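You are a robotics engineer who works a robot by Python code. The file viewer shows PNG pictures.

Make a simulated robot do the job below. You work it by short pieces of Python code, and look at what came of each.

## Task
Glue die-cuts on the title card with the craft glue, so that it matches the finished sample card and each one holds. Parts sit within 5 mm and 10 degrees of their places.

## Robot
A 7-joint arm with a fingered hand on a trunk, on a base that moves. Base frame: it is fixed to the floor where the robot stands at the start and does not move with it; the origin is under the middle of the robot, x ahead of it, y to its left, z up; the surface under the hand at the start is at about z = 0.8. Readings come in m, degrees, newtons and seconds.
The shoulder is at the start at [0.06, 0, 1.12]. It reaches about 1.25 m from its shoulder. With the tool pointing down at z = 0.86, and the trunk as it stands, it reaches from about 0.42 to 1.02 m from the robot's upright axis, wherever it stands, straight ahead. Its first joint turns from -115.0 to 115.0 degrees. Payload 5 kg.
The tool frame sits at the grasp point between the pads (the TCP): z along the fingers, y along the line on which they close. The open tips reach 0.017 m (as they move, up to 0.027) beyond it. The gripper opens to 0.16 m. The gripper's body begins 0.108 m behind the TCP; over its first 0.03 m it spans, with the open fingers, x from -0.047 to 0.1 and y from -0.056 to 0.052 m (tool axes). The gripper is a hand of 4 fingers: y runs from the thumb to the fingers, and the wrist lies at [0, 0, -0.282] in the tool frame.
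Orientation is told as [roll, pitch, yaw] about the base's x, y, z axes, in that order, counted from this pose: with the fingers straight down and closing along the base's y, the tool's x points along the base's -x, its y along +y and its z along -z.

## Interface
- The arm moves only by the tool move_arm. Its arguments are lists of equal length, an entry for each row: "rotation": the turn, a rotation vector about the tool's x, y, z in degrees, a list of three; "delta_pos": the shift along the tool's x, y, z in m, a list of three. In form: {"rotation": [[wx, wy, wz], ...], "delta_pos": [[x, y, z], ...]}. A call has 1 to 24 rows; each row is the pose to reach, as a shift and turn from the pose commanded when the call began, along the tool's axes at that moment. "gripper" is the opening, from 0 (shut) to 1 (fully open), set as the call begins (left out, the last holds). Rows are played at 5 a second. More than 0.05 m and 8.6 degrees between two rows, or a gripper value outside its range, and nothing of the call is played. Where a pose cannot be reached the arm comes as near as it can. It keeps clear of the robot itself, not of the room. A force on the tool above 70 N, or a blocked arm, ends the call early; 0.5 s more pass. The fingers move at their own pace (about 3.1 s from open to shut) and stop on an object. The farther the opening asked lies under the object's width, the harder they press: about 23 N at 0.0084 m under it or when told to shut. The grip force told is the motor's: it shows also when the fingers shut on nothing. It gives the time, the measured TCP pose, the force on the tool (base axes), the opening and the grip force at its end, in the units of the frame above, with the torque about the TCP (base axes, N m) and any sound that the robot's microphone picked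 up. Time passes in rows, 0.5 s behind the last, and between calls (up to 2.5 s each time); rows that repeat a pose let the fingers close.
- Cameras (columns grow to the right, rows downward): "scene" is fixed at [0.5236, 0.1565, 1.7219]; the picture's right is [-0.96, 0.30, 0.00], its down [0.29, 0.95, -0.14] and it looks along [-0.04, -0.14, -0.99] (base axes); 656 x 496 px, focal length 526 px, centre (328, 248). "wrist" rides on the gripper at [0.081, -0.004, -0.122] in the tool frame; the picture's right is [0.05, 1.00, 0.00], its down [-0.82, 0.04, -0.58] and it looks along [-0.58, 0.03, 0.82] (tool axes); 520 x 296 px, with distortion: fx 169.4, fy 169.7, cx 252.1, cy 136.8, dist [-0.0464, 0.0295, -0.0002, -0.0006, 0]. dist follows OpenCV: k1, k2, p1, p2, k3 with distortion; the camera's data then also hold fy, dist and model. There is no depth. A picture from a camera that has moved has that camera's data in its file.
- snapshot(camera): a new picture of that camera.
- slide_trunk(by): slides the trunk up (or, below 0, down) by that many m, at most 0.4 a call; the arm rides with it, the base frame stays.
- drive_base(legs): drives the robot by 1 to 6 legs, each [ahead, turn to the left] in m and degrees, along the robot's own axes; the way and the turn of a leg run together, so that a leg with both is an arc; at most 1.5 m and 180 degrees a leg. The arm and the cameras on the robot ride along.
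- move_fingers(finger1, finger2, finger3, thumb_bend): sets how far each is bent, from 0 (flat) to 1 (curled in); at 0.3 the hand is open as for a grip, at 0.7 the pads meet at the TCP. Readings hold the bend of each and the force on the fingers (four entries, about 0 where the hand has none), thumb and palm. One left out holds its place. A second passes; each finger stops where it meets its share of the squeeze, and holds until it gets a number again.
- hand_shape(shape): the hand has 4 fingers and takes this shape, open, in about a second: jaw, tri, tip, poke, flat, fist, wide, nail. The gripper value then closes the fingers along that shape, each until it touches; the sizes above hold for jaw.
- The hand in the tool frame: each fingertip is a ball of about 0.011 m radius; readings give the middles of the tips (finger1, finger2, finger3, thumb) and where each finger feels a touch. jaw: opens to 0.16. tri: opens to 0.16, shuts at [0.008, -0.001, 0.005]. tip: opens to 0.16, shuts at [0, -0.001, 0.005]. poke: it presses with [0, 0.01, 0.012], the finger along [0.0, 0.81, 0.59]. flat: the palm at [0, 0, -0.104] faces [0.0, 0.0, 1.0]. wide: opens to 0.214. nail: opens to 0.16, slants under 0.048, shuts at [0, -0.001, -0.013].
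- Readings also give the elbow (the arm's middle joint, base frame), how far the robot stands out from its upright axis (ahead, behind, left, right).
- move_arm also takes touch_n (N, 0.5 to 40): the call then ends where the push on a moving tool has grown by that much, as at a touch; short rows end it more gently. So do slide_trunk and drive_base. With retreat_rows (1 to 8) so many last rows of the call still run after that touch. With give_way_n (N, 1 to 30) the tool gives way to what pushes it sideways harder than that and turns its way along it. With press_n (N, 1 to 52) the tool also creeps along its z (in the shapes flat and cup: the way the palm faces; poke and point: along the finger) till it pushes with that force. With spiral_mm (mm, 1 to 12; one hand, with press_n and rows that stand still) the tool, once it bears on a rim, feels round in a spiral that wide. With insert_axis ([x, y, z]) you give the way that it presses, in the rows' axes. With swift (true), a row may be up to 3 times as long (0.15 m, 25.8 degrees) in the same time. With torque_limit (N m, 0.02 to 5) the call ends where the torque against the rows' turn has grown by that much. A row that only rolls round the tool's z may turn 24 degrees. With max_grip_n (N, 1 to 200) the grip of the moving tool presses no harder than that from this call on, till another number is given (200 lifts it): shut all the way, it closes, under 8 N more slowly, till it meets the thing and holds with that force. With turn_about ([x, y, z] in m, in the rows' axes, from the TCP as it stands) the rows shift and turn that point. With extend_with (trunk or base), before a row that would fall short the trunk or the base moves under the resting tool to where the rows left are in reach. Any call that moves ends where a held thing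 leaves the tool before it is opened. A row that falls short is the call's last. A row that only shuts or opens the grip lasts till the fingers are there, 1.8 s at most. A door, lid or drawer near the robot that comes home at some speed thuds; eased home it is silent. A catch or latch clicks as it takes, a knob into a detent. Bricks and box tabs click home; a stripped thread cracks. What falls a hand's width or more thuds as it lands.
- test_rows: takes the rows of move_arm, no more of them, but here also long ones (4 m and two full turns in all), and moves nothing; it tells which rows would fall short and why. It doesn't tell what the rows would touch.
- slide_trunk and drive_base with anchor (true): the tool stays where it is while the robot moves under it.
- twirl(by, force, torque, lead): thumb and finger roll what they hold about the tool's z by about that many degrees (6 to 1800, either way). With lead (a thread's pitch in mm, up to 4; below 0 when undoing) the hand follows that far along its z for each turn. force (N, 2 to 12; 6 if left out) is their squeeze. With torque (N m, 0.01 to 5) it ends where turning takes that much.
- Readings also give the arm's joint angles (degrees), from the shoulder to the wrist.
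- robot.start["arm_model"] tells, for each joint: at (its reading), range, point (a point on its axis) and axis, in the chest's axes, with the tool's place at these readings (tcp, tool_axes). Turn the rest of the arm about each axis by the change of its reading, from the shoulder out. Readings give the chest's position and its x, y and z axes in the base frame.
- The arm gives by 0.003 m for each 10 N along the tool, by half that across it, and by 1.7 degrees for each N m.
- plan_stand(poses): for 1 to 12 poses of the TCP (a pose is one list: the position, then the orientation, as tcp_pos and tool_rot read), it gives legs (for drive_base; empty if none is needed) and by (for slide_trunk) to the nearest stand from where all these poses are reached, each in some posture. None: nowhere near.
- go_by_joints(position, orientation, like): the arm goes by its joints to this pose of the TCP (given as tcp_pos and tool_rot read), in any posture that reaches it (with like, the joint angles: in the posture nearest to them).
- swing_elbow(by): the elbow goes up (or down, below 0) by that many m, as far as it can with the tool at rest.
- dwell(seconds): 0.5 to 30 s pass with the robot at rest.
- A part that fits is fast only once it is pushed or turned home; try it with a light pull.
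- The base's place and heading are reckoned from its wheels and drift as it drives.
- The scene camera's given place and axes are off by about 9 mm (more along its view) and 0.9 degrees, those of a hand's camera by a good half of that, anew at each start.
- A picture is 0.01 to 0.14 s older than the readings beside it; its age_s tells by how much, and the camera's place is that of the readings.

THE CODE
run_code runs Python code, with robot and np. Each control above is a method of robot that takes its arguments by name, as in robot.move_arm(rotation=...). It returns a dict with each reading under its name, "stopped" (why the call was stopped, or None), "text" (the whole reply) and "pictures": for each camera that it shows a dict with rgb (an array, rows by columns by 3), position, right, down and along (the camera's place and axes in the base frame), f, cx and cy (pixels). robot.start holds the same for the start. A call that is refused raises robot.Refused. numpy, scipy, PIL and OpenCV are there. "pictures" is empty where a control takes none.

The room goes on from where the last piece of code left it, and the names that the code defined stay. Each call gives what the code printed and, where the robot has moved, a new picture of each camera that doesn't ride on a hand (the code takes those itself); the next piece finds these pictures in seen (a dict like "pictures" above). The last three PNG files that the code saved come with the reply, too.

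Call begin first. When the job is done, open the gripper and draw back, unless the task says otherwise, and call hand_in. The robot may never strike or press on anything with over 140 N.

Request:
begin()

```text
The code runs in /workdir/runs/start0.
t: 0.0
tcp_pos: [0.575, 0.3427, 1.0988]
tool_rot: [0.0, 0.0, -0.1]
wrist_force: [-0.7, 0.9, 0.2]
torque: [-0.04, 0.01, -0.02]
opening: 0.1597
finger_force: 0.1
shape: jaw
bend: [0.3, 0.3, 0.3, 0.3]
finger forces: [0.0, 0.1, 0.0, 0.0, 0.0, 0.1]
fingertips: [[0.0304, 0.0902, 0.0064], [0.0003, 0.0901, 0.0078], [-0.0302, 0.0901, 0.0069], [-0.0004, -0.0928, 0.0039]]
joint angles: [-12.2, 20.3, 26.7, 102.0, -10.4, 60.0, -47.3]
elbow: [0.2575, 0.0612, 1.5755]
trunk travel left (down, up): [-0.475, 0.515]
robot x, y, heading: [-0.0003, 0.0001, 0.0]
stands out: [0.642, 0.31, 0.445, 0.35]
chest position: [-0.0, 0.0002, 1.1204]
chest axes: [[1.0, 0.0, -0.0001], [0.0, 1.0, -0.0002], [0.0001, 0.0002, 1.0]]
at 0 s; pictures: scene
```

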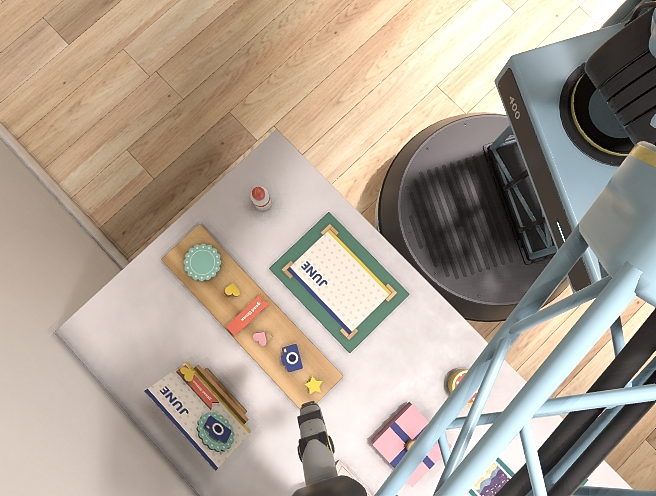

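```python
from PIL import Image
import cv2, json
print(robot.start.keys())
s=robot.snapshot(camera="scene")
print(s.keys())
p=s["pictures"]["scene"]
print({k:v for k,v in p.items() if k!='rgb'})
im=Image.fromarray(p['rgb'])
im.crop((120,160,440,490)).resize((1280,1320),Image.LANCZOS).save("scene_crop.png")
w=robot.snapshot(camera="wrist")["pictures"]["wrist"]
print({k:v for k,v in w.items() if k!='rgb'})
Image.fromarray(w['rgb']).resize((1560,888),Image.LANCZOS).save("wrist.png")
print(robot.start["arm_model"])
print(robot.start["text"])
```

```text
dict_keys(['stopped', 'text', 't', 'tcp_pos', 'tool_rot', 'wrist_force', 'torque', 'opening', 'finger_force', 'shape', 'bend', 'finger forces', 'fingertips', 'joint angles', 'elbow', 'trunk travel left (down, up)', 'robot x, y, heading', 'stands out', 'chest position', 'chest axes', 'pictures', 'arm_model'])
dict_keys(['stopped', 'text', 'taken', 'pictures'])
{'position': array([0.5236, 0.1565, 1.7219]), 'right': array([-0.9552,  0.2958,  0.    ]), 'down': array([ 0.2928,  0.9455, -0.1421]), 'along': array([-0.0421, -0.1358, -0.9898]), 'f': 525.8, 'cx': 328.0, 'cy': 248.0, 'age_s': 0.113}
{'position': array([0.4943, 0.3392, 1.2218]), 'right': array([-5.140e-02,  9.987e-01,  6.000e-04]), 'down': array([0.8149, 0.0415, 0.578 ]), 'along': array([ 0.5772,  0.0302, -0.816 ]), 'f': 169.4, 'cx': 252.1, 'cy': 136.8, 'fy': 169.7, 'dist': array([-0.0464,  0.0295, -0.0002, -0.0006,  0.    ]), 'model': 'radial', 'age_s': 0.027}
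{'at': [-12.25, 20.33, 26.65, 102.04, -10.37, 60.05, -47.33], 'range': [[-112.0, 112.0], [-18.0, 155.0], [-147.0, 147.0], [2.0, 147.0], [-164.0, 164.0], [-115.0, 115.0], [-172.0, 172.0]], 'point': [[0.0599, -0.0002, -0.0999], [0.0599, -0.0002, 0.0001], [0.1108, 0.0108, 0.1405], [0.2607, 0.0631, 0.4548], [0.3755, 0.1584, 0.418], [0.5751, 0.3424, 0.2616], [0.5751, 0.3424, 0.1916]], 'axis': [[0.0001, 0.0002, -1.0], [-0.2121, 0.9772, 0.0002], [0.3395, 0.0735, 0.9377], [-0.6007, 0.7841, 0.156], [0.6371, 0.5873, -0.4992], [-0.6778, 0.7353, 0.0001], [0.0, 0.0001, -1.0]], 'slides': [False, False, False, False, False, False, False], 'tcp': [0.5751, 0.3425, -0.0201], 'tool_axes': [[-1.0, -0.0001, 0.0], [-0.0001, 1.0, 0.0001], [0.0, 0.0001, -1.0]]}
t: 0.0
tcp_pos: [0.575, 0.3427, 1.0988]
tool_rot: [0.0, 0.0, -0.1]
wrist_force: [-0.7, 0.9, 0.2]
torque: [-0.04, 0.01, -0.02]
opening: 0.1597
finger_force: 0.1
shape: jaw
bend: [0.3, 0.3, 0.3, 0.3]
finger forces: [0.0, 0.1, 0.0, 0.0, 0.0, 0.1]
fingertips: [[0.0304, 0.0902, 0.0064], [0.0003, 0.0901, 0.0078], [-0.0302, 0.0901, 0.0069], [-0.0004, -0.0928, 0.0039]]
joint angles: [-12.2, 20.3, 26.7, 102.0, -10.4, 60.0, -47.3]
elbow: [0.2575, 0.0612, 1.5755]
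trunk travel left (down, up): [-0.475, 0.515]
robot x, y, heading: [-0.0003, 0.0001, 0.0]
stands out: [0.642, 0.31, 0.445, 0.35]
chest position: [-0.0, 0.0002, 1.1204]
chest axes: [[1.0, 0.0, -0.0001], [0.0, 1.0, -0.0002], [0.0001, 0.0002, 1.0]]
at 0 s; pictures: scene_crop.png, wrist.png
```

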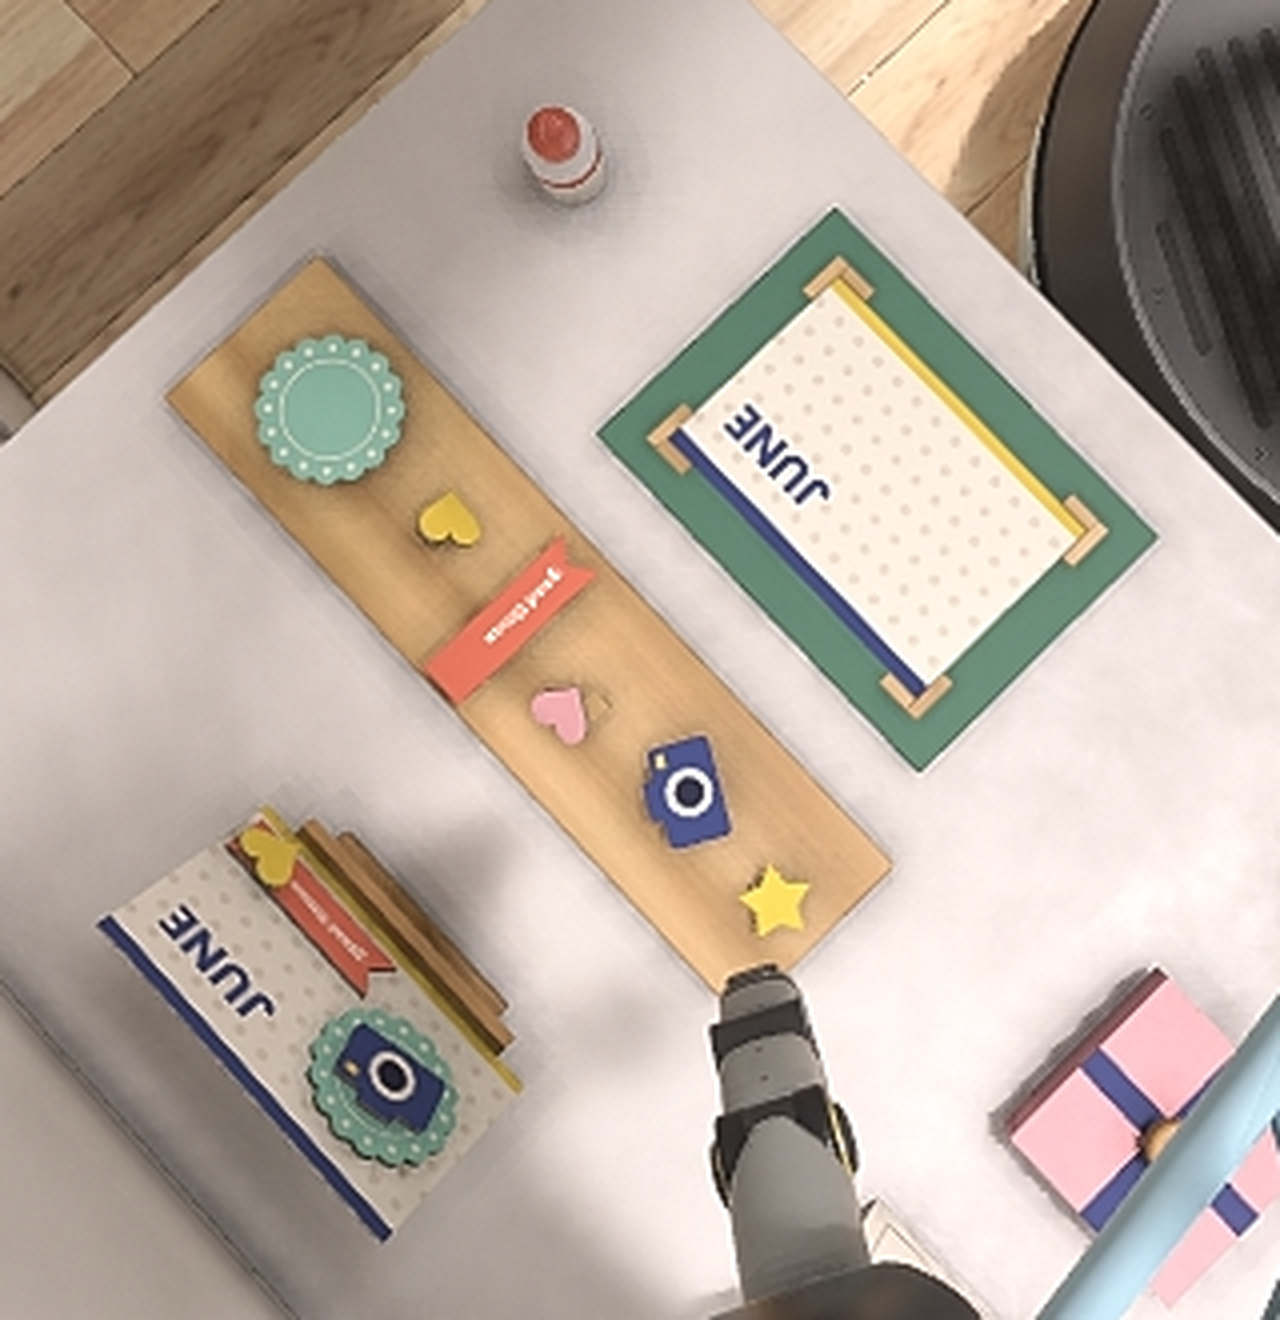

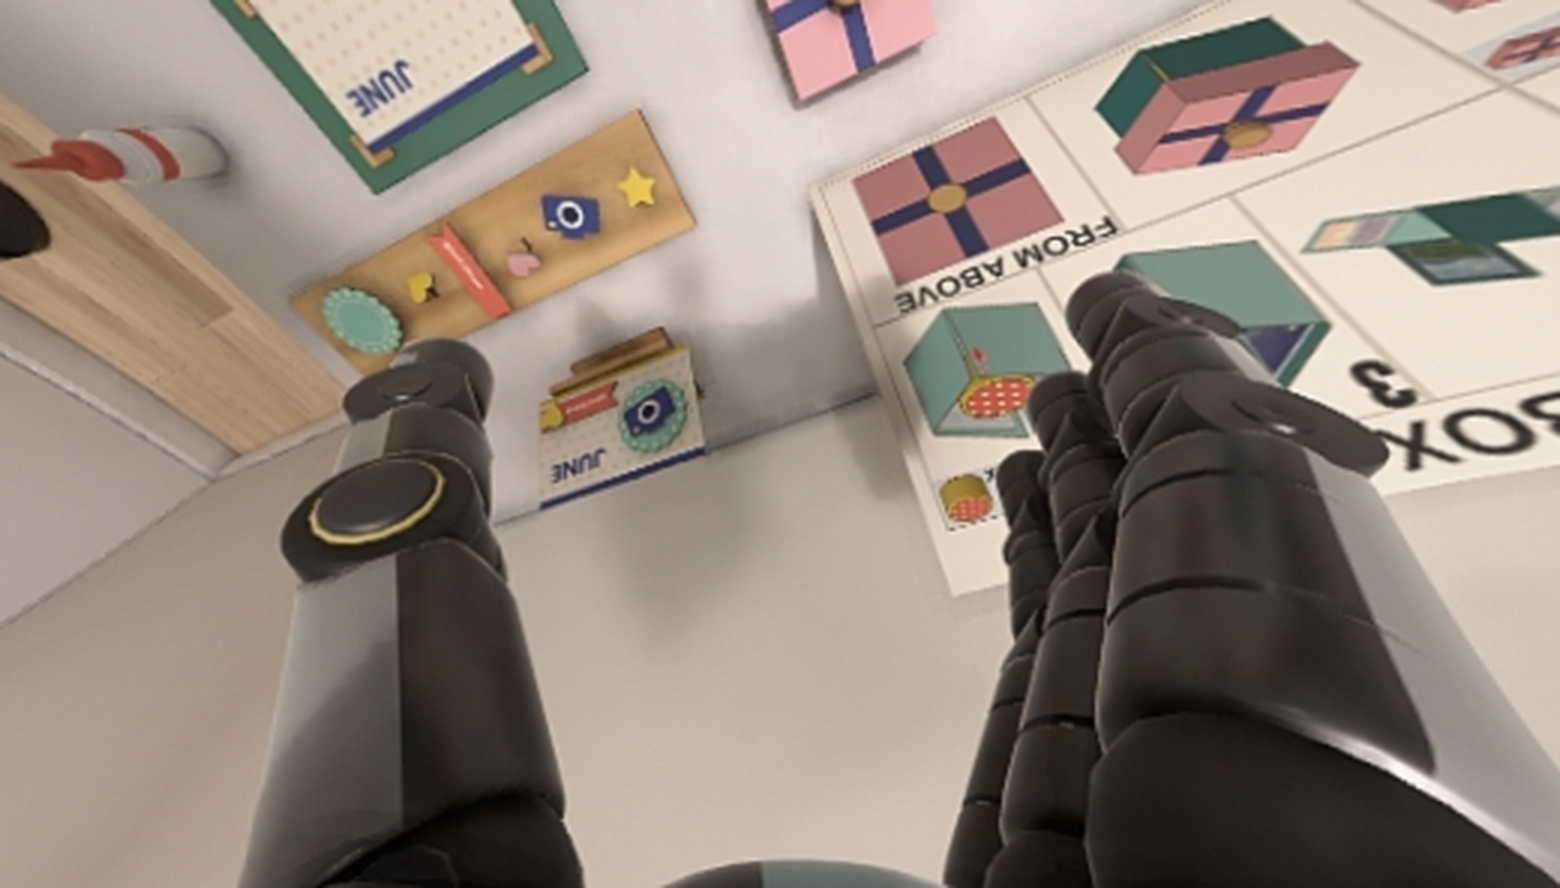

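```python
from scipy.spatial.transform import Rotation as Rot
np.set_printoptions(precision=4,suppress=True,linewidth=160)
R0=np.diag([-1.,1,-1])
def RfromRPY(rpy): return Rot.from_euler('xyz',rpy,degrees=True).as_matrix()@R0
def RPYfromR(R): return Rot.from_matrix(R@R0.T).as_euler('xyz',degrees=True)
def camR(c): return np.array([c['right'],c['down'],c['along']]).T
def camK(c): return np.array([[c['f'],0,c['cx']],[0,c.get('fy',c['f']),c['cy']],[0,0,1.]])
def camD(c): return np.array(c.get('dist',np.zeros(5)),float)
def ray(c,uv):
    uv=np.array(uv,float).reshape(-1,1,2)
    n=cv2.undistortPointsIter(uv,camK(c),camD(c),None,None,(cv2.TERM_CRITERIA_COUNT|cv2.TERM_CRITERIA_EPS,50,1e-9)).reshape(-1,2)
    d=np.c_[n,np.ones(len(n))]@camR(c).T
    return d/np.linalg.norm(d,axis=1,keepdims=True)
def hit(c,uv,z):
    d=ray(c,uv); o=np.array(c['position'])
    return (o+d*((z-o[2])/d[:,2])[:,None]).squeeze()
def proj(c,P):
    P=np.array(P,float).reshape(-1,3)
    Q=(P-np.array(c['position']))@camR(c)
    x=Q[:,0]/Q[:,2]; y=Q[:,1]/Q[:,2]
    k1,k2,p1,p2,k3=camD(c); r2=x*x+y*y
    f=1+k1*r2+k2*r2**2+k3*r2**3
    xd=x*f+2*p1*x*y+p2*(r2+2*x*x); yd=y*f+p1*(r2+2*y*y)+2*p2*x*y
    K=camK(c)
    uv=np.c_[K[0,0]*xd+K[0,2],K[1,1]*yd+K[1,2]]
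    uv[Q[:,2]<=0]=-1e4
    return uv
sc0=p
def C(u,v): return (120+(u+.5)/4-.5,160+(v+.5)/4-.5)
pts=dict(bottle_base=(572,168),doily=(330,410),yheart=(450,520),banner=(510,620),pheart=(560,712),camera=(688,792),star=(775,902),
 c1=(835,280),c2=(1090,528),c3=(918,700),c4=(668,438),m1=(836,207),m2=(1158,537),m3=(920,772),m4=(597,434),
 b1=(318,255),b2=(892,865),b4=(165,398),st1=(345,832),st2=(508,1005),gift=(1160,1140))
for k,v in pts.items(): print(k,hit(sc0,C(*v),0.8))
print('table corner',hit(sc0,(275,128),0.8),hit(sc0,(55,332),0.8),hit(sc0,(500,358),0.8))
```

```text
bottle_base [ 0.5716 -0.085   0.8   ]
doily [ 0.704  -0.0116  0.8   ]
yheart [0.6666 0.0507 0.8   ]
banner [0.6534 0.1002 0.8   ]
pheart [0.6436 0.1446 0.8   ]
camera [0.6005 0.1935 0.8   ]
star [0.5782 0.2486 0.8   ]
c1 [ 0.474  -0.0014  0.8   ]
c2 [0.4    0.1369 0.8   ]
c3 [0.4943 0.1855 0.8   ]
c4 [0.5651 0.0444 0.8   ]
m1 [ 0.4637 -0.0329  0.8   ]
m2 [0.3728 0.1494 0.8   ]
m3 [0.5027 0.2149 0.8   ]
m4 [0.5945 0.0334 0.8   ]
b1 [ 0.6908 -0.0803  0.8   ]
b2 [0.5259 0.2486 0.8   ]
b4 [ 0.7722 -0.0383  0.8   ]
st1 [0.7458 0.1661 0.8   ]
st2 [0.6988 0.2558 0.8   ]
gift [0.4521 0.3896 0.8   ]
table corner [ 0.5114 -0.2108  0.8   ] [0.9794 0.0305 0.8   ] [0.2584 0.3001 0.8   ]
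at 0 s; pictures: none, as the robot has not moved
```

```python
W,H=0.152,0.102
obj=np.array([[-W/2,-H/2,0],[W/2,-H/2,0],[W/2,H/2,0],[-W/2,H/2,0]])  # BL, BR, TR, TL
img=np.array([C(522,1088),C(265,806),C(97,922),C(388,1243)])
n,rv,tv,err=cv2.solvePnPGeneric(obj,img,camK(sc0),None,flags=cv2.SOLVEPNP_IPPE)
for r,t,e in zip(rv,tv,err):
    Rc=camR(sc0)@cv2.Rodrigues(r)[0]; tc=camR(sc0)@t.ravel()+sc0['position']
    print(e,tc,Rc.T)
last=robot.start
cmd={'p':np.array(last['tcp_pos'],float),'R':RfromRPY(last['tool_rot'])}
def show(r):
    print('t',r['t'],'pos',r['tcp_pos'],'rot',r['tool_rot'],'F',r['wrist_force'],'T',r['torque'],'open',r['opening'],'ff',r['finger_force'],'stopped',r['stopped'])
def sync(r=None):
    r=r or last
    cmd['p']=np.array(r['tcp_pos'],float); cmd['R']=RfromRPY(r['tool_rot'])
def rows_to(poses):
    dp=[];rot=[]
    for P,R in poses:
        dp.append((cmd['R'].T@(np.array(P)-cmd['p'])).tolist())
        rot.append(np.degrees(Rot.from_matrix(cmd['R'].T@R).as_rotvec()).tolist())
    return dict(rotation=rot,delta_pos=dp)
def interp(P0,Ra,P1,Rb,step=0.03,astep=6,nmin=1):
    rv=Rot.from_matrix(Ra.T@Rb).as_rotvec()
    n=max(nmin,int(np.ceil(np.linalg.norm(P1-P0)/step-1e-9)),int(np.ceil(np.degrees(np.linalg.norm(rv))/astep-1e-9)))
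    return [(P0+(P1-P0)*i/n,Ra@Rot.from_rotvec(rv*i/n).as_matrix()) for i in range(1,n+1)]
def play(poses,quiet=False,**kw):
    global last
    while poses:
        ch,poses=poses[:24],poses[24:]
        r=robot.move_arm(**rows_to(ch),**kw); last=r
        if r['stopped'] or 'press_n' in kw:
            sync(r)
            if r['stopped']: break
        else:
            cmd['p']=np.array(ch[-1][0],float); cmd['R']=ch[-1][1]
    if not quiet: show(r)
    return r
def goto(P=None,R=None,step=0.03,astep=6,hold=0,**kw):
    P=cmd['p'].copy() if P is None else np.array(P,float)
    if R is None: R=cmd['R']
    elif np.ndim(R)==1: R=RfromRPY(R)
    ps=interp(cmd['p'],cmd['R'],P,R,step,astep)
    return play(ps+[ps[-1]]*hold,**kw)
def test(P,R):
    if np.ndim(R)==1: R=RfromRPY(R)
    return robot.test_rows(**rows_to([(np.array(P,float),R)]))['text']
shots={}
def snap(name,cam='wrist',scale=3,save=True):
    c=robot.snapshot(camera=cam)['pictures'][cam]
    c=dict(c); c['tcp']=np.array(last['tcp_pos']); c['R']=RfromRPY(last['tool_rot']); c['tips']=last.get('fingertips')
    shots[name]=c
    if save:
        a=c['rgb']
        Image.fromarray(a).resize((a.shape[1]*scale,a.shape[0]*scale),Image.LANCZOS).save(name+'.png')
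    return c
def crop(c,box,scale,name):
    im=Image.fromarray(c['rgb']).crop(box); im=im.resize((im.width*scale,im.height*scale),Image.LANCZOS); im.save(name+'.png')
print(test([0.62,0.15,0.95],[0,0,27]))
```

```text
[0.1779] [0.7459 0.2252 0.9063] [[ 0.451  -0.8923  0.0152]
 [ 0.4148  0.2247  0.8817]
 [-0.7902 -0.3914  0.4714]]
[3.2933] [0.7465 0.2262 0.914 ] [[ 0.4349 -0.8973  0.0745]
 [ 0.7922  0.342  -0.5052]
 [ 0.428   0.2788  0.8597]]
every row is in reach
fingertips at the last pose, as now bent (base frame): [[0.553, 0.217, 0.944], [0.579, 0.23, 0.944], [0.606, 0.244, 0.944], [0.662, 0.068, 0.947]]
at 0 s; pictures: scene
```

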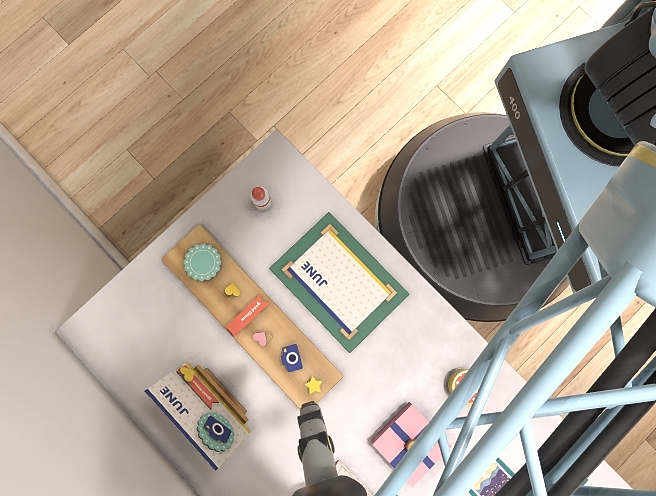

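```python
CAMP=np.array([0.081,-0.004,-0.122])
def pose_for_view(target,rpy,dist):
    R=RfromRPY(rpy); al=R@np.array([-0.5772,0.03,0.816])
    campos=np.array(target)-al*dist
    return campos-R@CAMP,R
snap('s0','scene',save=False)
P,R=pose_for_view([0.746,0.225,0.89],[0,-25,26],0.27)
print(P,test(P,R))
goto([0.6,0.2,1.08],[0,-10,15])
goto(P,R)
c=snap('w1')
```

```text
[0.6495 0.1734 0.9475] every row is in reach
fingertips at the last pose, as now bent (base frame): [[0.589, 0.244, 0.929], [0.613, 0.256, 0.942], [0.637, 0.268, 0.955], [0.692, 0.092, 0.945]]
t 1.5 pos [0.6014, 0.1979, 1.0821] rot [0.3, -10.1, 15.2] F [-0.3, 0.7, -0.3] T [-0.01, 0.03, 0.01] open 0.1597 ff 0.1 stopped None
t 3.0 pos [0.6525, 0.1726, 0.9518] rot [0.2, -25.0, 25.9] F [-0.1, -1.1, 0.3] T [0.0, -0.06, 0.03] open 0.1597 ff 0.0 stopped None
at 3 s; pictures: scene, w1.png
```

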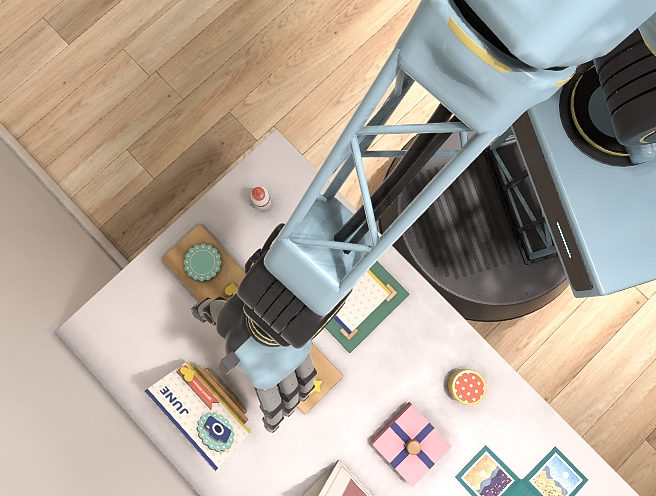

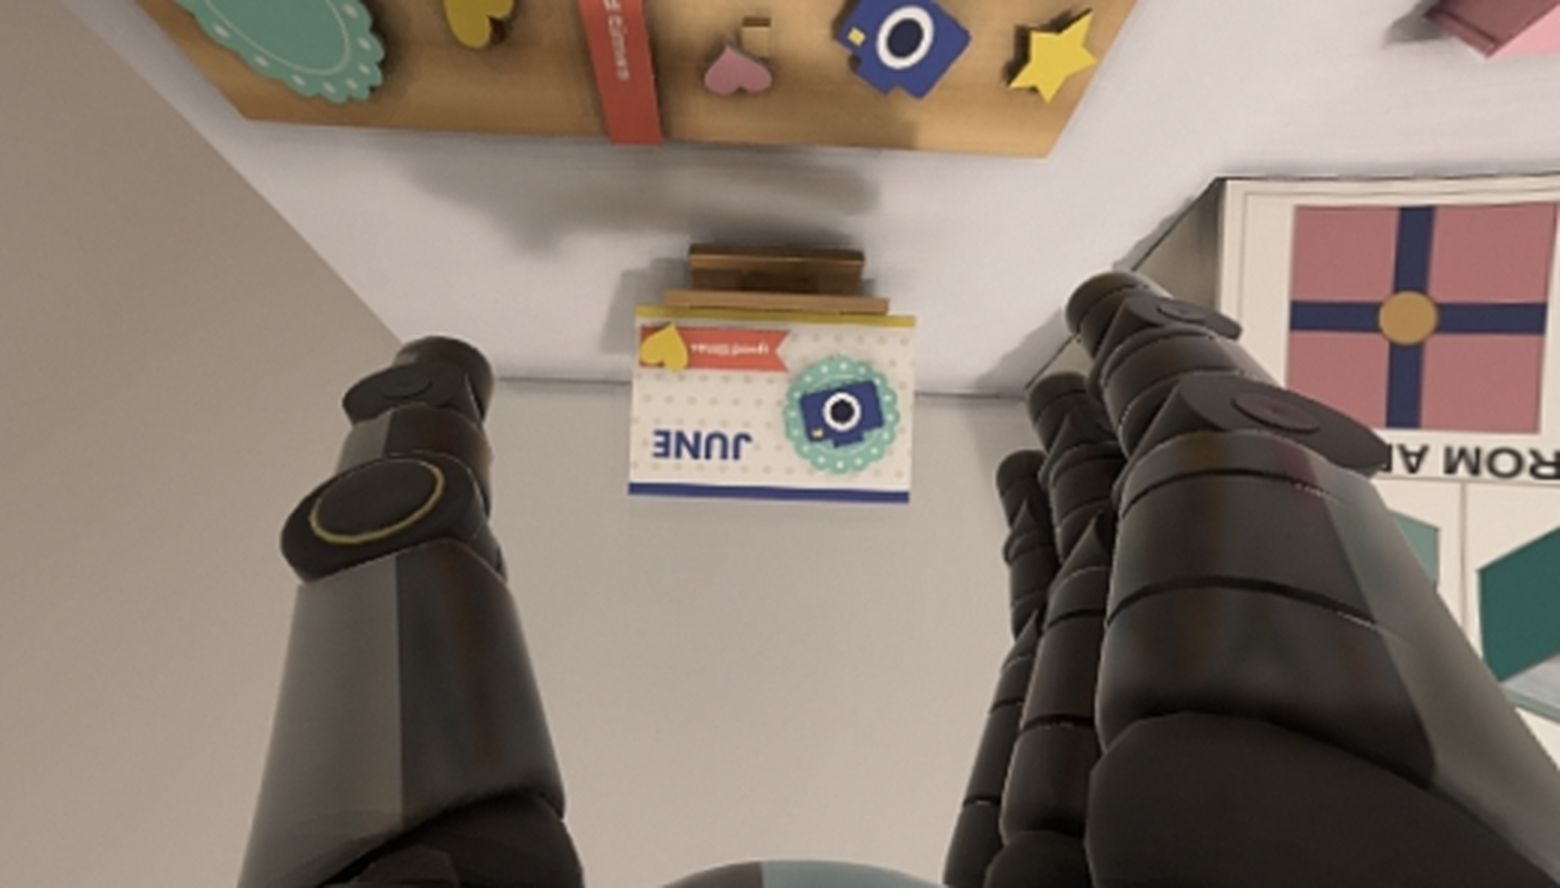

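```python
def settle(s=0.5,quiet=False):
    global last
    last=robot.dwell(seconds=s)
    if not quiet: show(last)
    return last
settle(); print(cmd['p'])
c=snap('w1',save=False)
P,R=pose_for_view([0.746,0.225,0.89],[0,-25,26],0.215)
goto(P,R,step=0.015); settle(); print(cmd['p'])
c=snap('w2',save=False)
print(c['position'])
a=Image.fromarray(c['rgb']).crop((170,70,350,200)).rotate(180).resize((1440,1040),Image.LANCZOS); a.save('w2c.png')
```

```text
t 3.5 pos [0.6526, 0.1727, 0.9516] rot [0.1, -25.0, 25.9] F [-0.3, 0.2, 0.3] T [-0.01, -0.01, 0.0] open 0.1597 ff 0.1 stopped None
[0.6495 0.1734 0.9475]
t 4.7 pos [0.6933, 0.1969, 0.9233] rot [0.1, -25.0, 25.8] F [-1.3, 0.6, -0.1] T [0.01, 0.0, -0.01] open 0.1597 ff 0.0 stopped None
t 5.2 pos [0.6932, 0.1971, 0.9231] rot [0.1, -25.0, 25.9] F [-1.2, 0.4, 0.6] T [0.01, -0.03, 0.02] open 0.1597 ff 0.0 stopped None
[0.6917 0.1958 0.9202]
[0.5816 0.1385 0.9993]
at 5 s; pictures: scene, w2c.png
```

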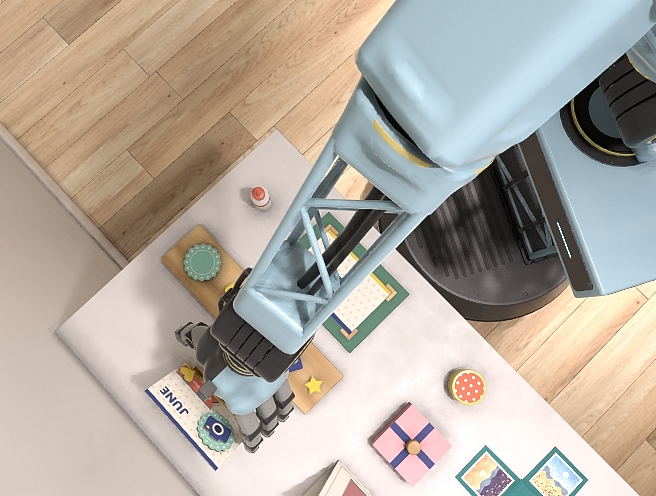

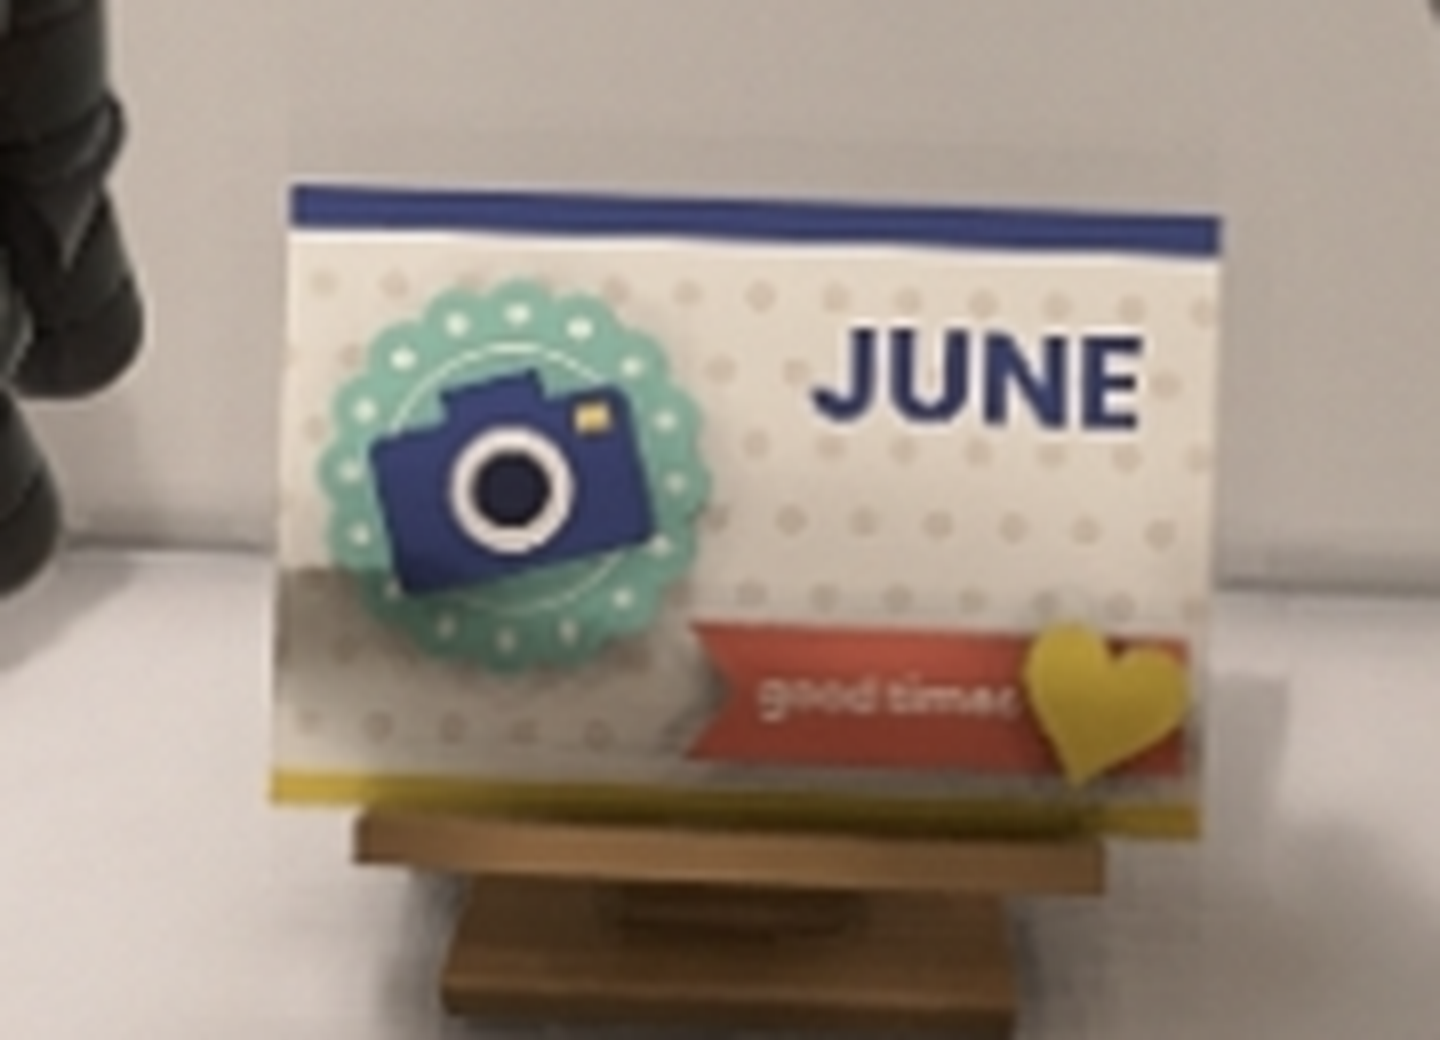

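```python
def view(name,target,rpy,dist,step=0.02,save=False):
    P,R=pose_for_view(target,rpy,dist)
    goto(P,R,step=step,quiet=True); settle(quiet=False)
    return snap(name,save=save)
T=[0.746,0.225,0.89]
view('w3',T,[0,-25,26],0.25)
view('w4',T,[0,-20,52],0.26)
view('w5',T,[0,-20,26],0.26)
view('w6',T,[0,-20,2],0.26)
view('w7',T,[0,5,26],0.26)
ims=[Image.fromarray(shots[k]['rgb']).crop((180,80,340,200)).rotate(180).resize((800,600),Image.LANCZOS) for k in ['w4','w5','w6','w7']]
o=Image.new('RGB',(1600,1200))
for i,a in enumerate(ims): o.paste(a,((i%2)*800,(i//2)*600))
o.save('multi.png')
```

```text
t 6.5 pos [0.6643, 0.1838, 0.9389] rot [0.0, -25.0, 25.8] F [-0.1, 0.2, 0.3] T [0.01, 0.01, -0.03] open 0.1597 ff 0.1 stopped None
t 8.4 pos [0.6907, 0.1458, 0.9523] rot [0.1, -20.1, 52.1] F [0.1, -0.2, 1.0] T [0.0, 0.02, -0.01] open 0.1597 ff 0.2 stopped None
t 10.3 pos [0.661, 0.1812, 0.9512] rot [0.2, -20.2, 26.3] F [-0.3, 1.0, 0.1] T [0.0, -0.02, -0.04] open 0.1597 ff 0.0 stopped None
t 11.9 pos [0.6517, 0.2183, 0.9521] rot [0.0, -20.1, 2.3] F [0.1, -1.0, 0.0] T [0.0, -0.02, -0.01] open 0.1597 ff 0.0 stopped None
t 14.1 pos [0.6925, 0.1951, 0.9877] rot [0.0, 4.9, 26.1] F [-0.5, -0.8, -0.9] T [0.01, 0.0, -0.03] open 0.1597 ff 0.0 stopped None
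at 14 s; pictures: scene, multi.png
```

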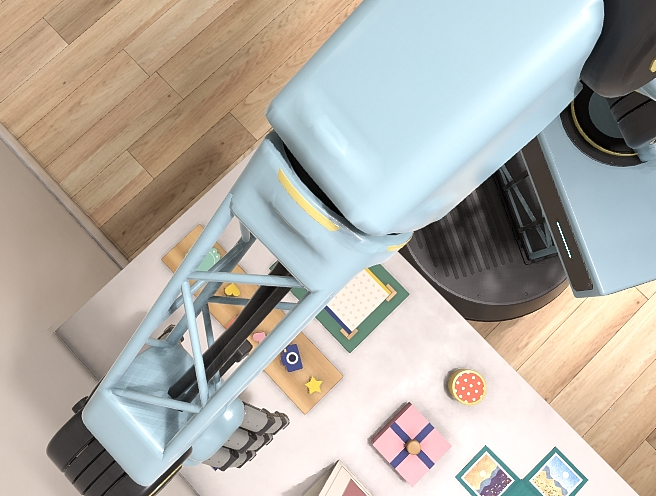

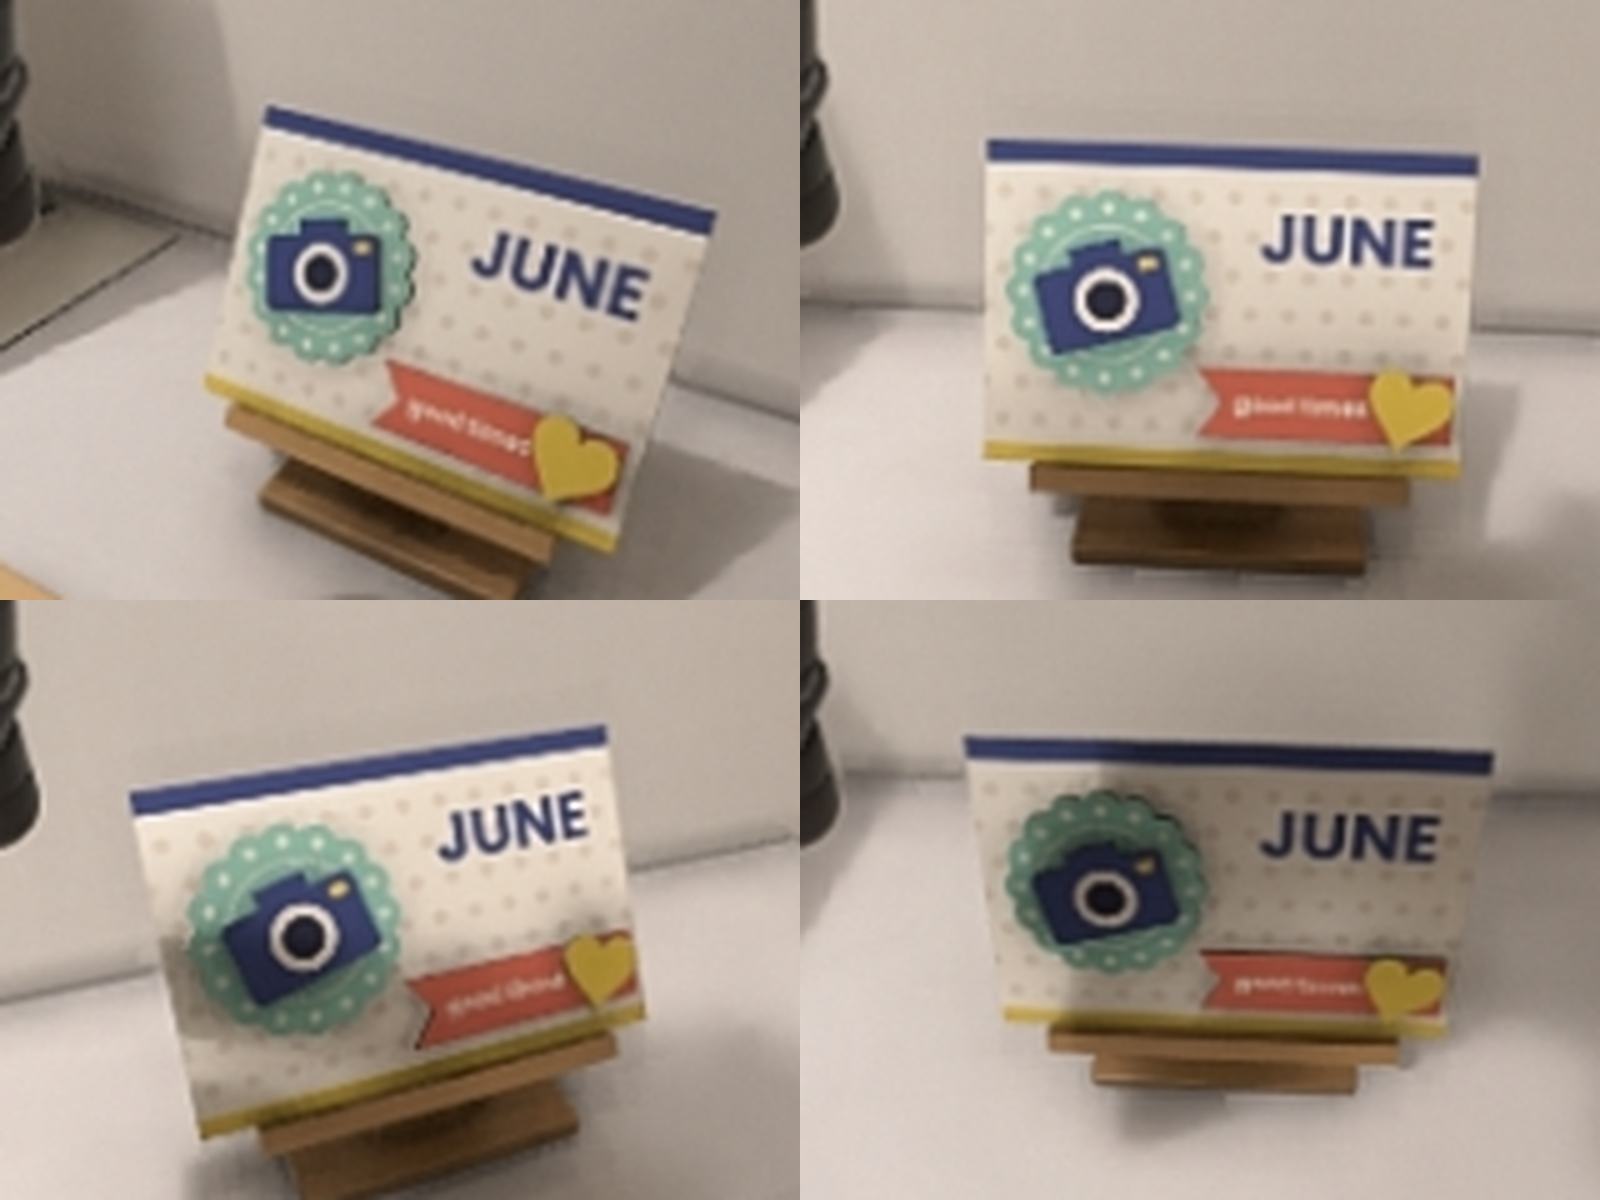

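```python
goto([0.64,0.17,1.0],[0,0,26])
view('b1',[0.60,0.19,0.81],[0,0,26],0.21,save=True)
view('b2',[0.65,0.10,0.81],[0,0,26],0.21,save=True)
view('b3',[0.69,0.02,0.81],[0,0,26],0.21,save=True)
```

```text
t 15.1 pos [0.6386, 0.1718, 1.0012] rot [0.1, -0.2, 26.2] F [0.9, 0.4, -0.5] T [0.0, 0.04, -0.02] open 0.1597 ff 0.1 stopped None
t 17.6 pos [0.5653, 0.1683, 0.8591] rot [0.2, 0.0, 26.0] F [-0.3, 0.0, -0.6] T [0.0, -0.03, 0.01] open 0.1597 ff 0.1 stopped None
t 19.6 pos [0.615, 0.0797, 0.864] rot [0.2, 0.0, 26.1] F [0.4, 0.4, 0.4] T [-0.02, -0.03, 0.01] open 0.1597 ff 0.2 stopped None
t 21.5 pos [0.6548, 0.0017, 0.8601] rot [0.2, 0.0, 26.1] F [0.4, -0.4, 0.2] T [0.0, -0.01, -0.01] open 0.1597 ff 0.0 stopped None
at 21 s; pictures: scene, b1.png, b2.png, b3.png
```

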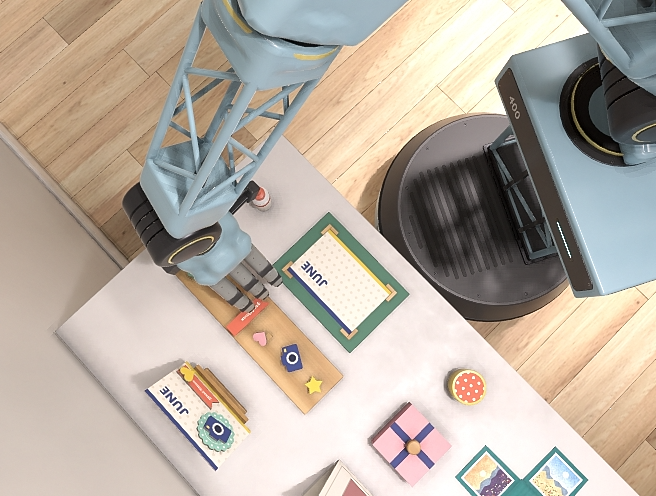

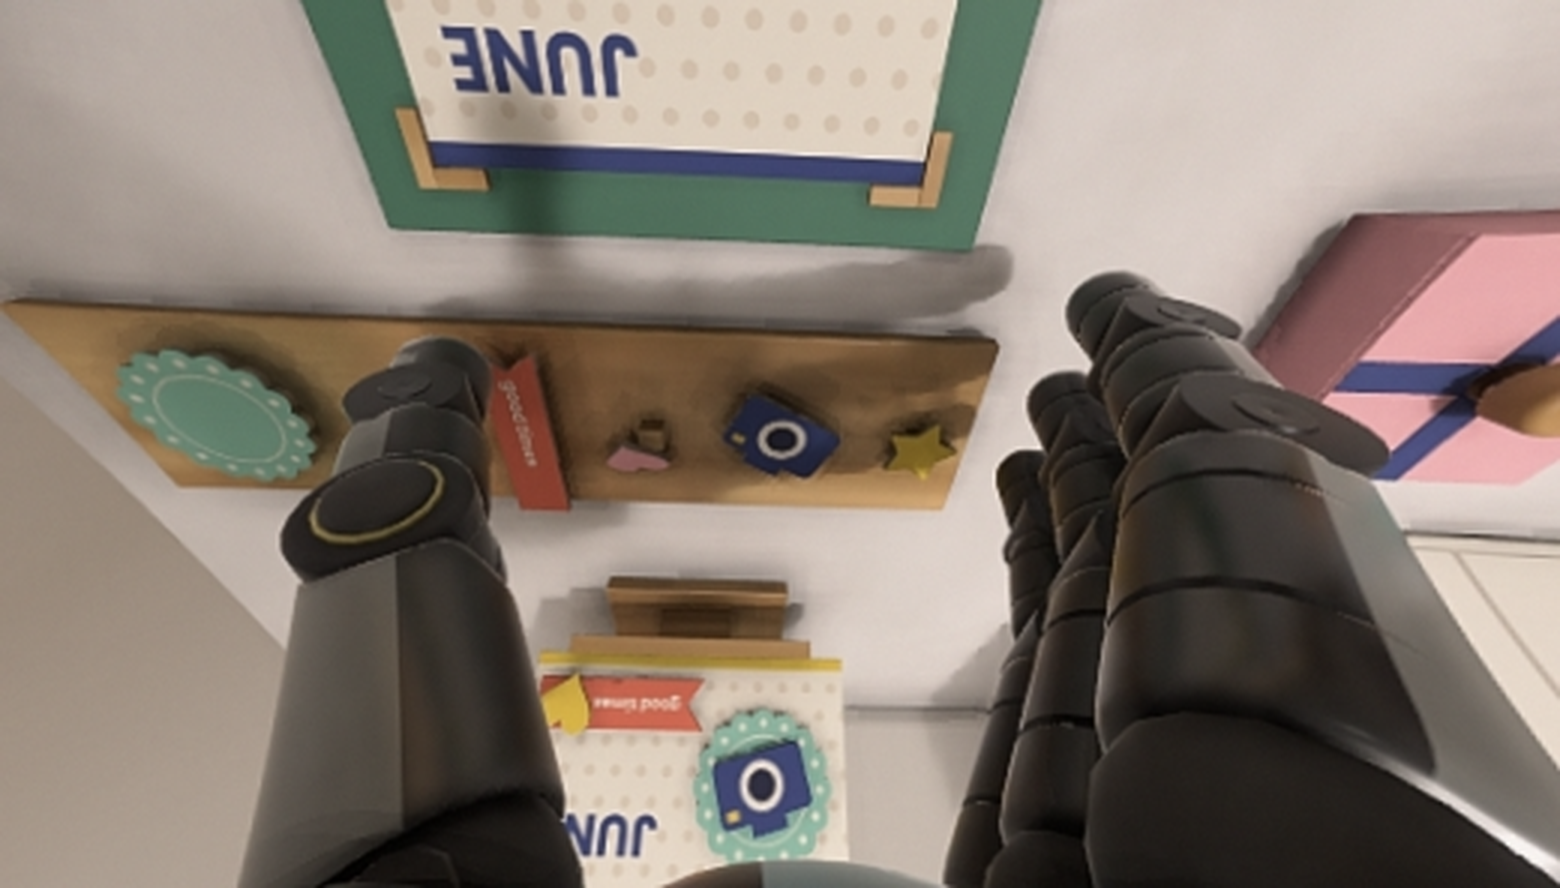

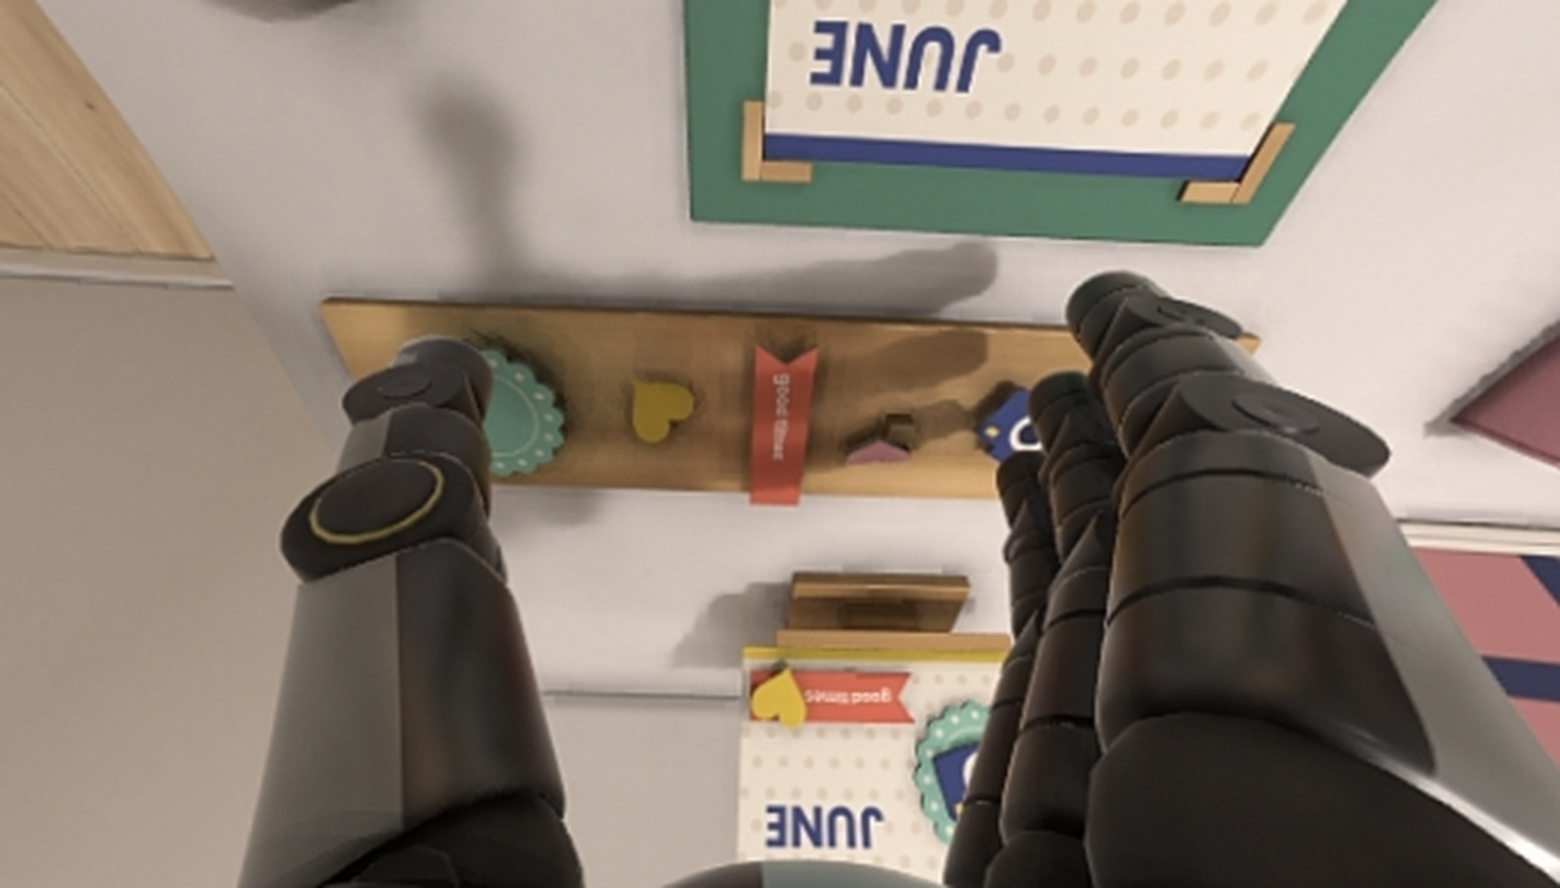

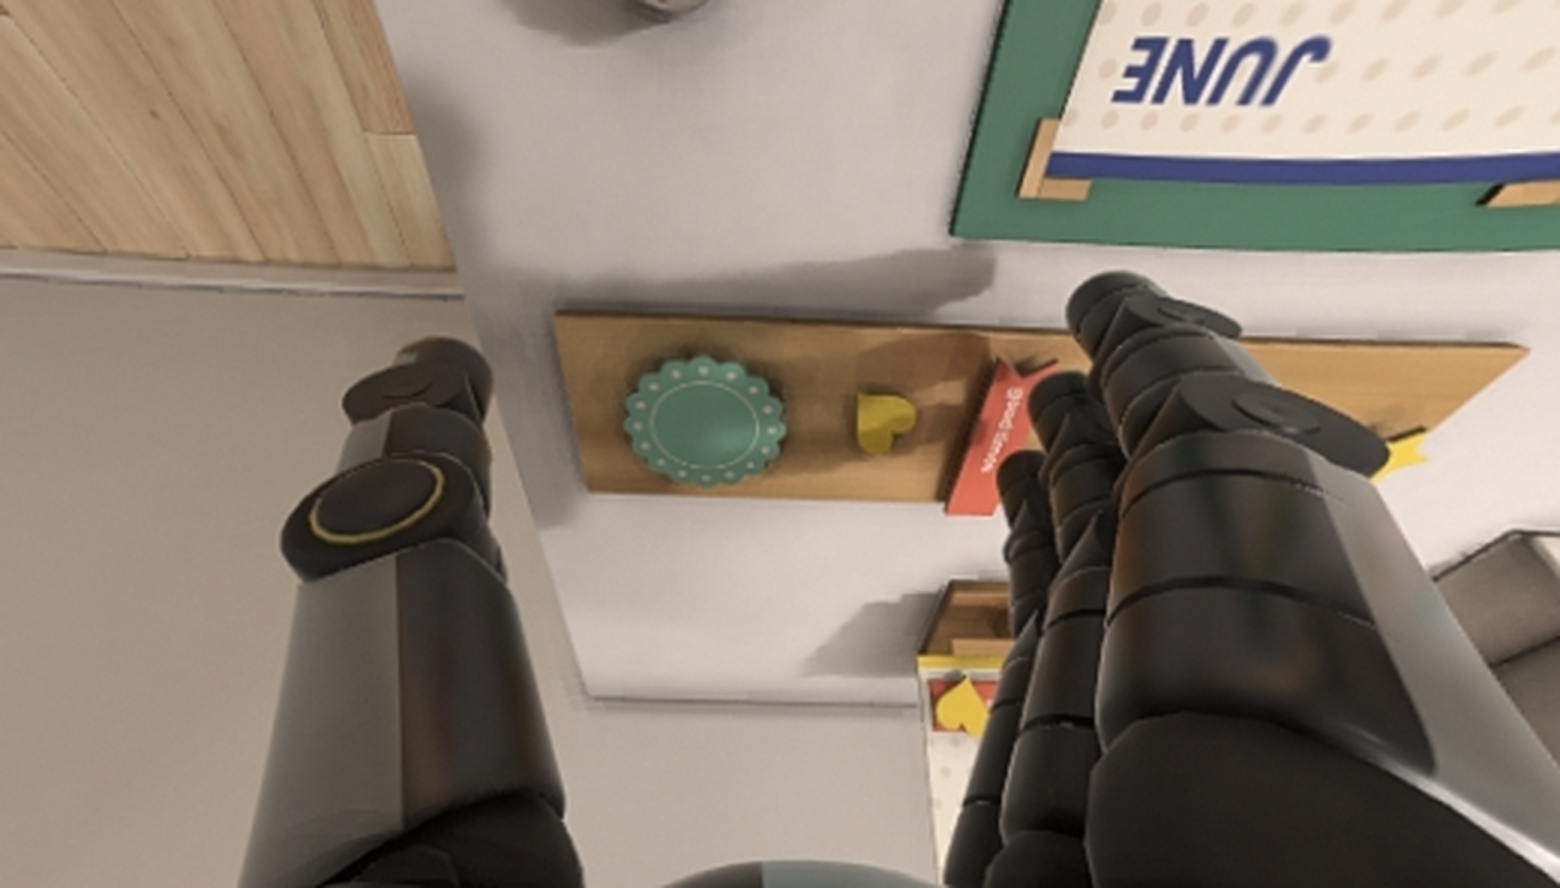

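```python
goto([0.655,0.02,1.02],[0,0,26])
B=[0.572,-0.085,0.87]
P,R=pose_for_view(B,[0,-20,-50],0.28); print(P,test(P,R))
goto([0.56,0.03,1.04],[0,0,-10])
goto([P[0],P[1],1.04],R)
view('g1',B,[0,-20,-50],0.28,save=True)
print(last['joint angles'],last['elbow'])
```

```text
t 23.1 pos [0.6535, 0.0207, 1.0188] rot [0.1, 0.0, 26.1] F [0.9, -0.2, 0.1] T [0.01, 0.04, 0.03] open 0.1597 ff 0.1 stopped None
[ 0.4965 -0.0019  0.9425] every row is in reach
fingertips at the last pose, as now bent (base frame): [[0.549, 0.076, 0.927], [0.567, 0.054, 0.938], [0.586, 0.033, 0.948], [0.428, -0.062, 0.94]]
t 24.9 pos [0.5621, 0.0297, 1.0389] rot [0.1, -0.1, -9.9] F [0.3, 0.2, -0.1] T [0.0, 0.01, 0.01] open 0.1597 ff 0.1 stopped None
t 27.1 pos [0.4966, -0.0017, 1.0403] rot [-0.1, -19.9, -49.9] F [-0.6, 0.4, 0.3] T [-0.02, 0.01, -0.03] open 0.1597 ff 0.1 stopped None
t 29.0 pos [0.4972, -0.0013, 0.9403] rot [-0.1, -19.9, -49.9] F [0.4, -0.3, -0.7] T [-0.02, 0.0, 0.02] open 0.1597 ff 0.0 stopped None
[-0.9, 11.6, 10.5, 142.6, -52.0, 24.9, 18.4] [0.2032, 0.0095, 1.6029]
at 29 s; pictures: scene, g1.png
```

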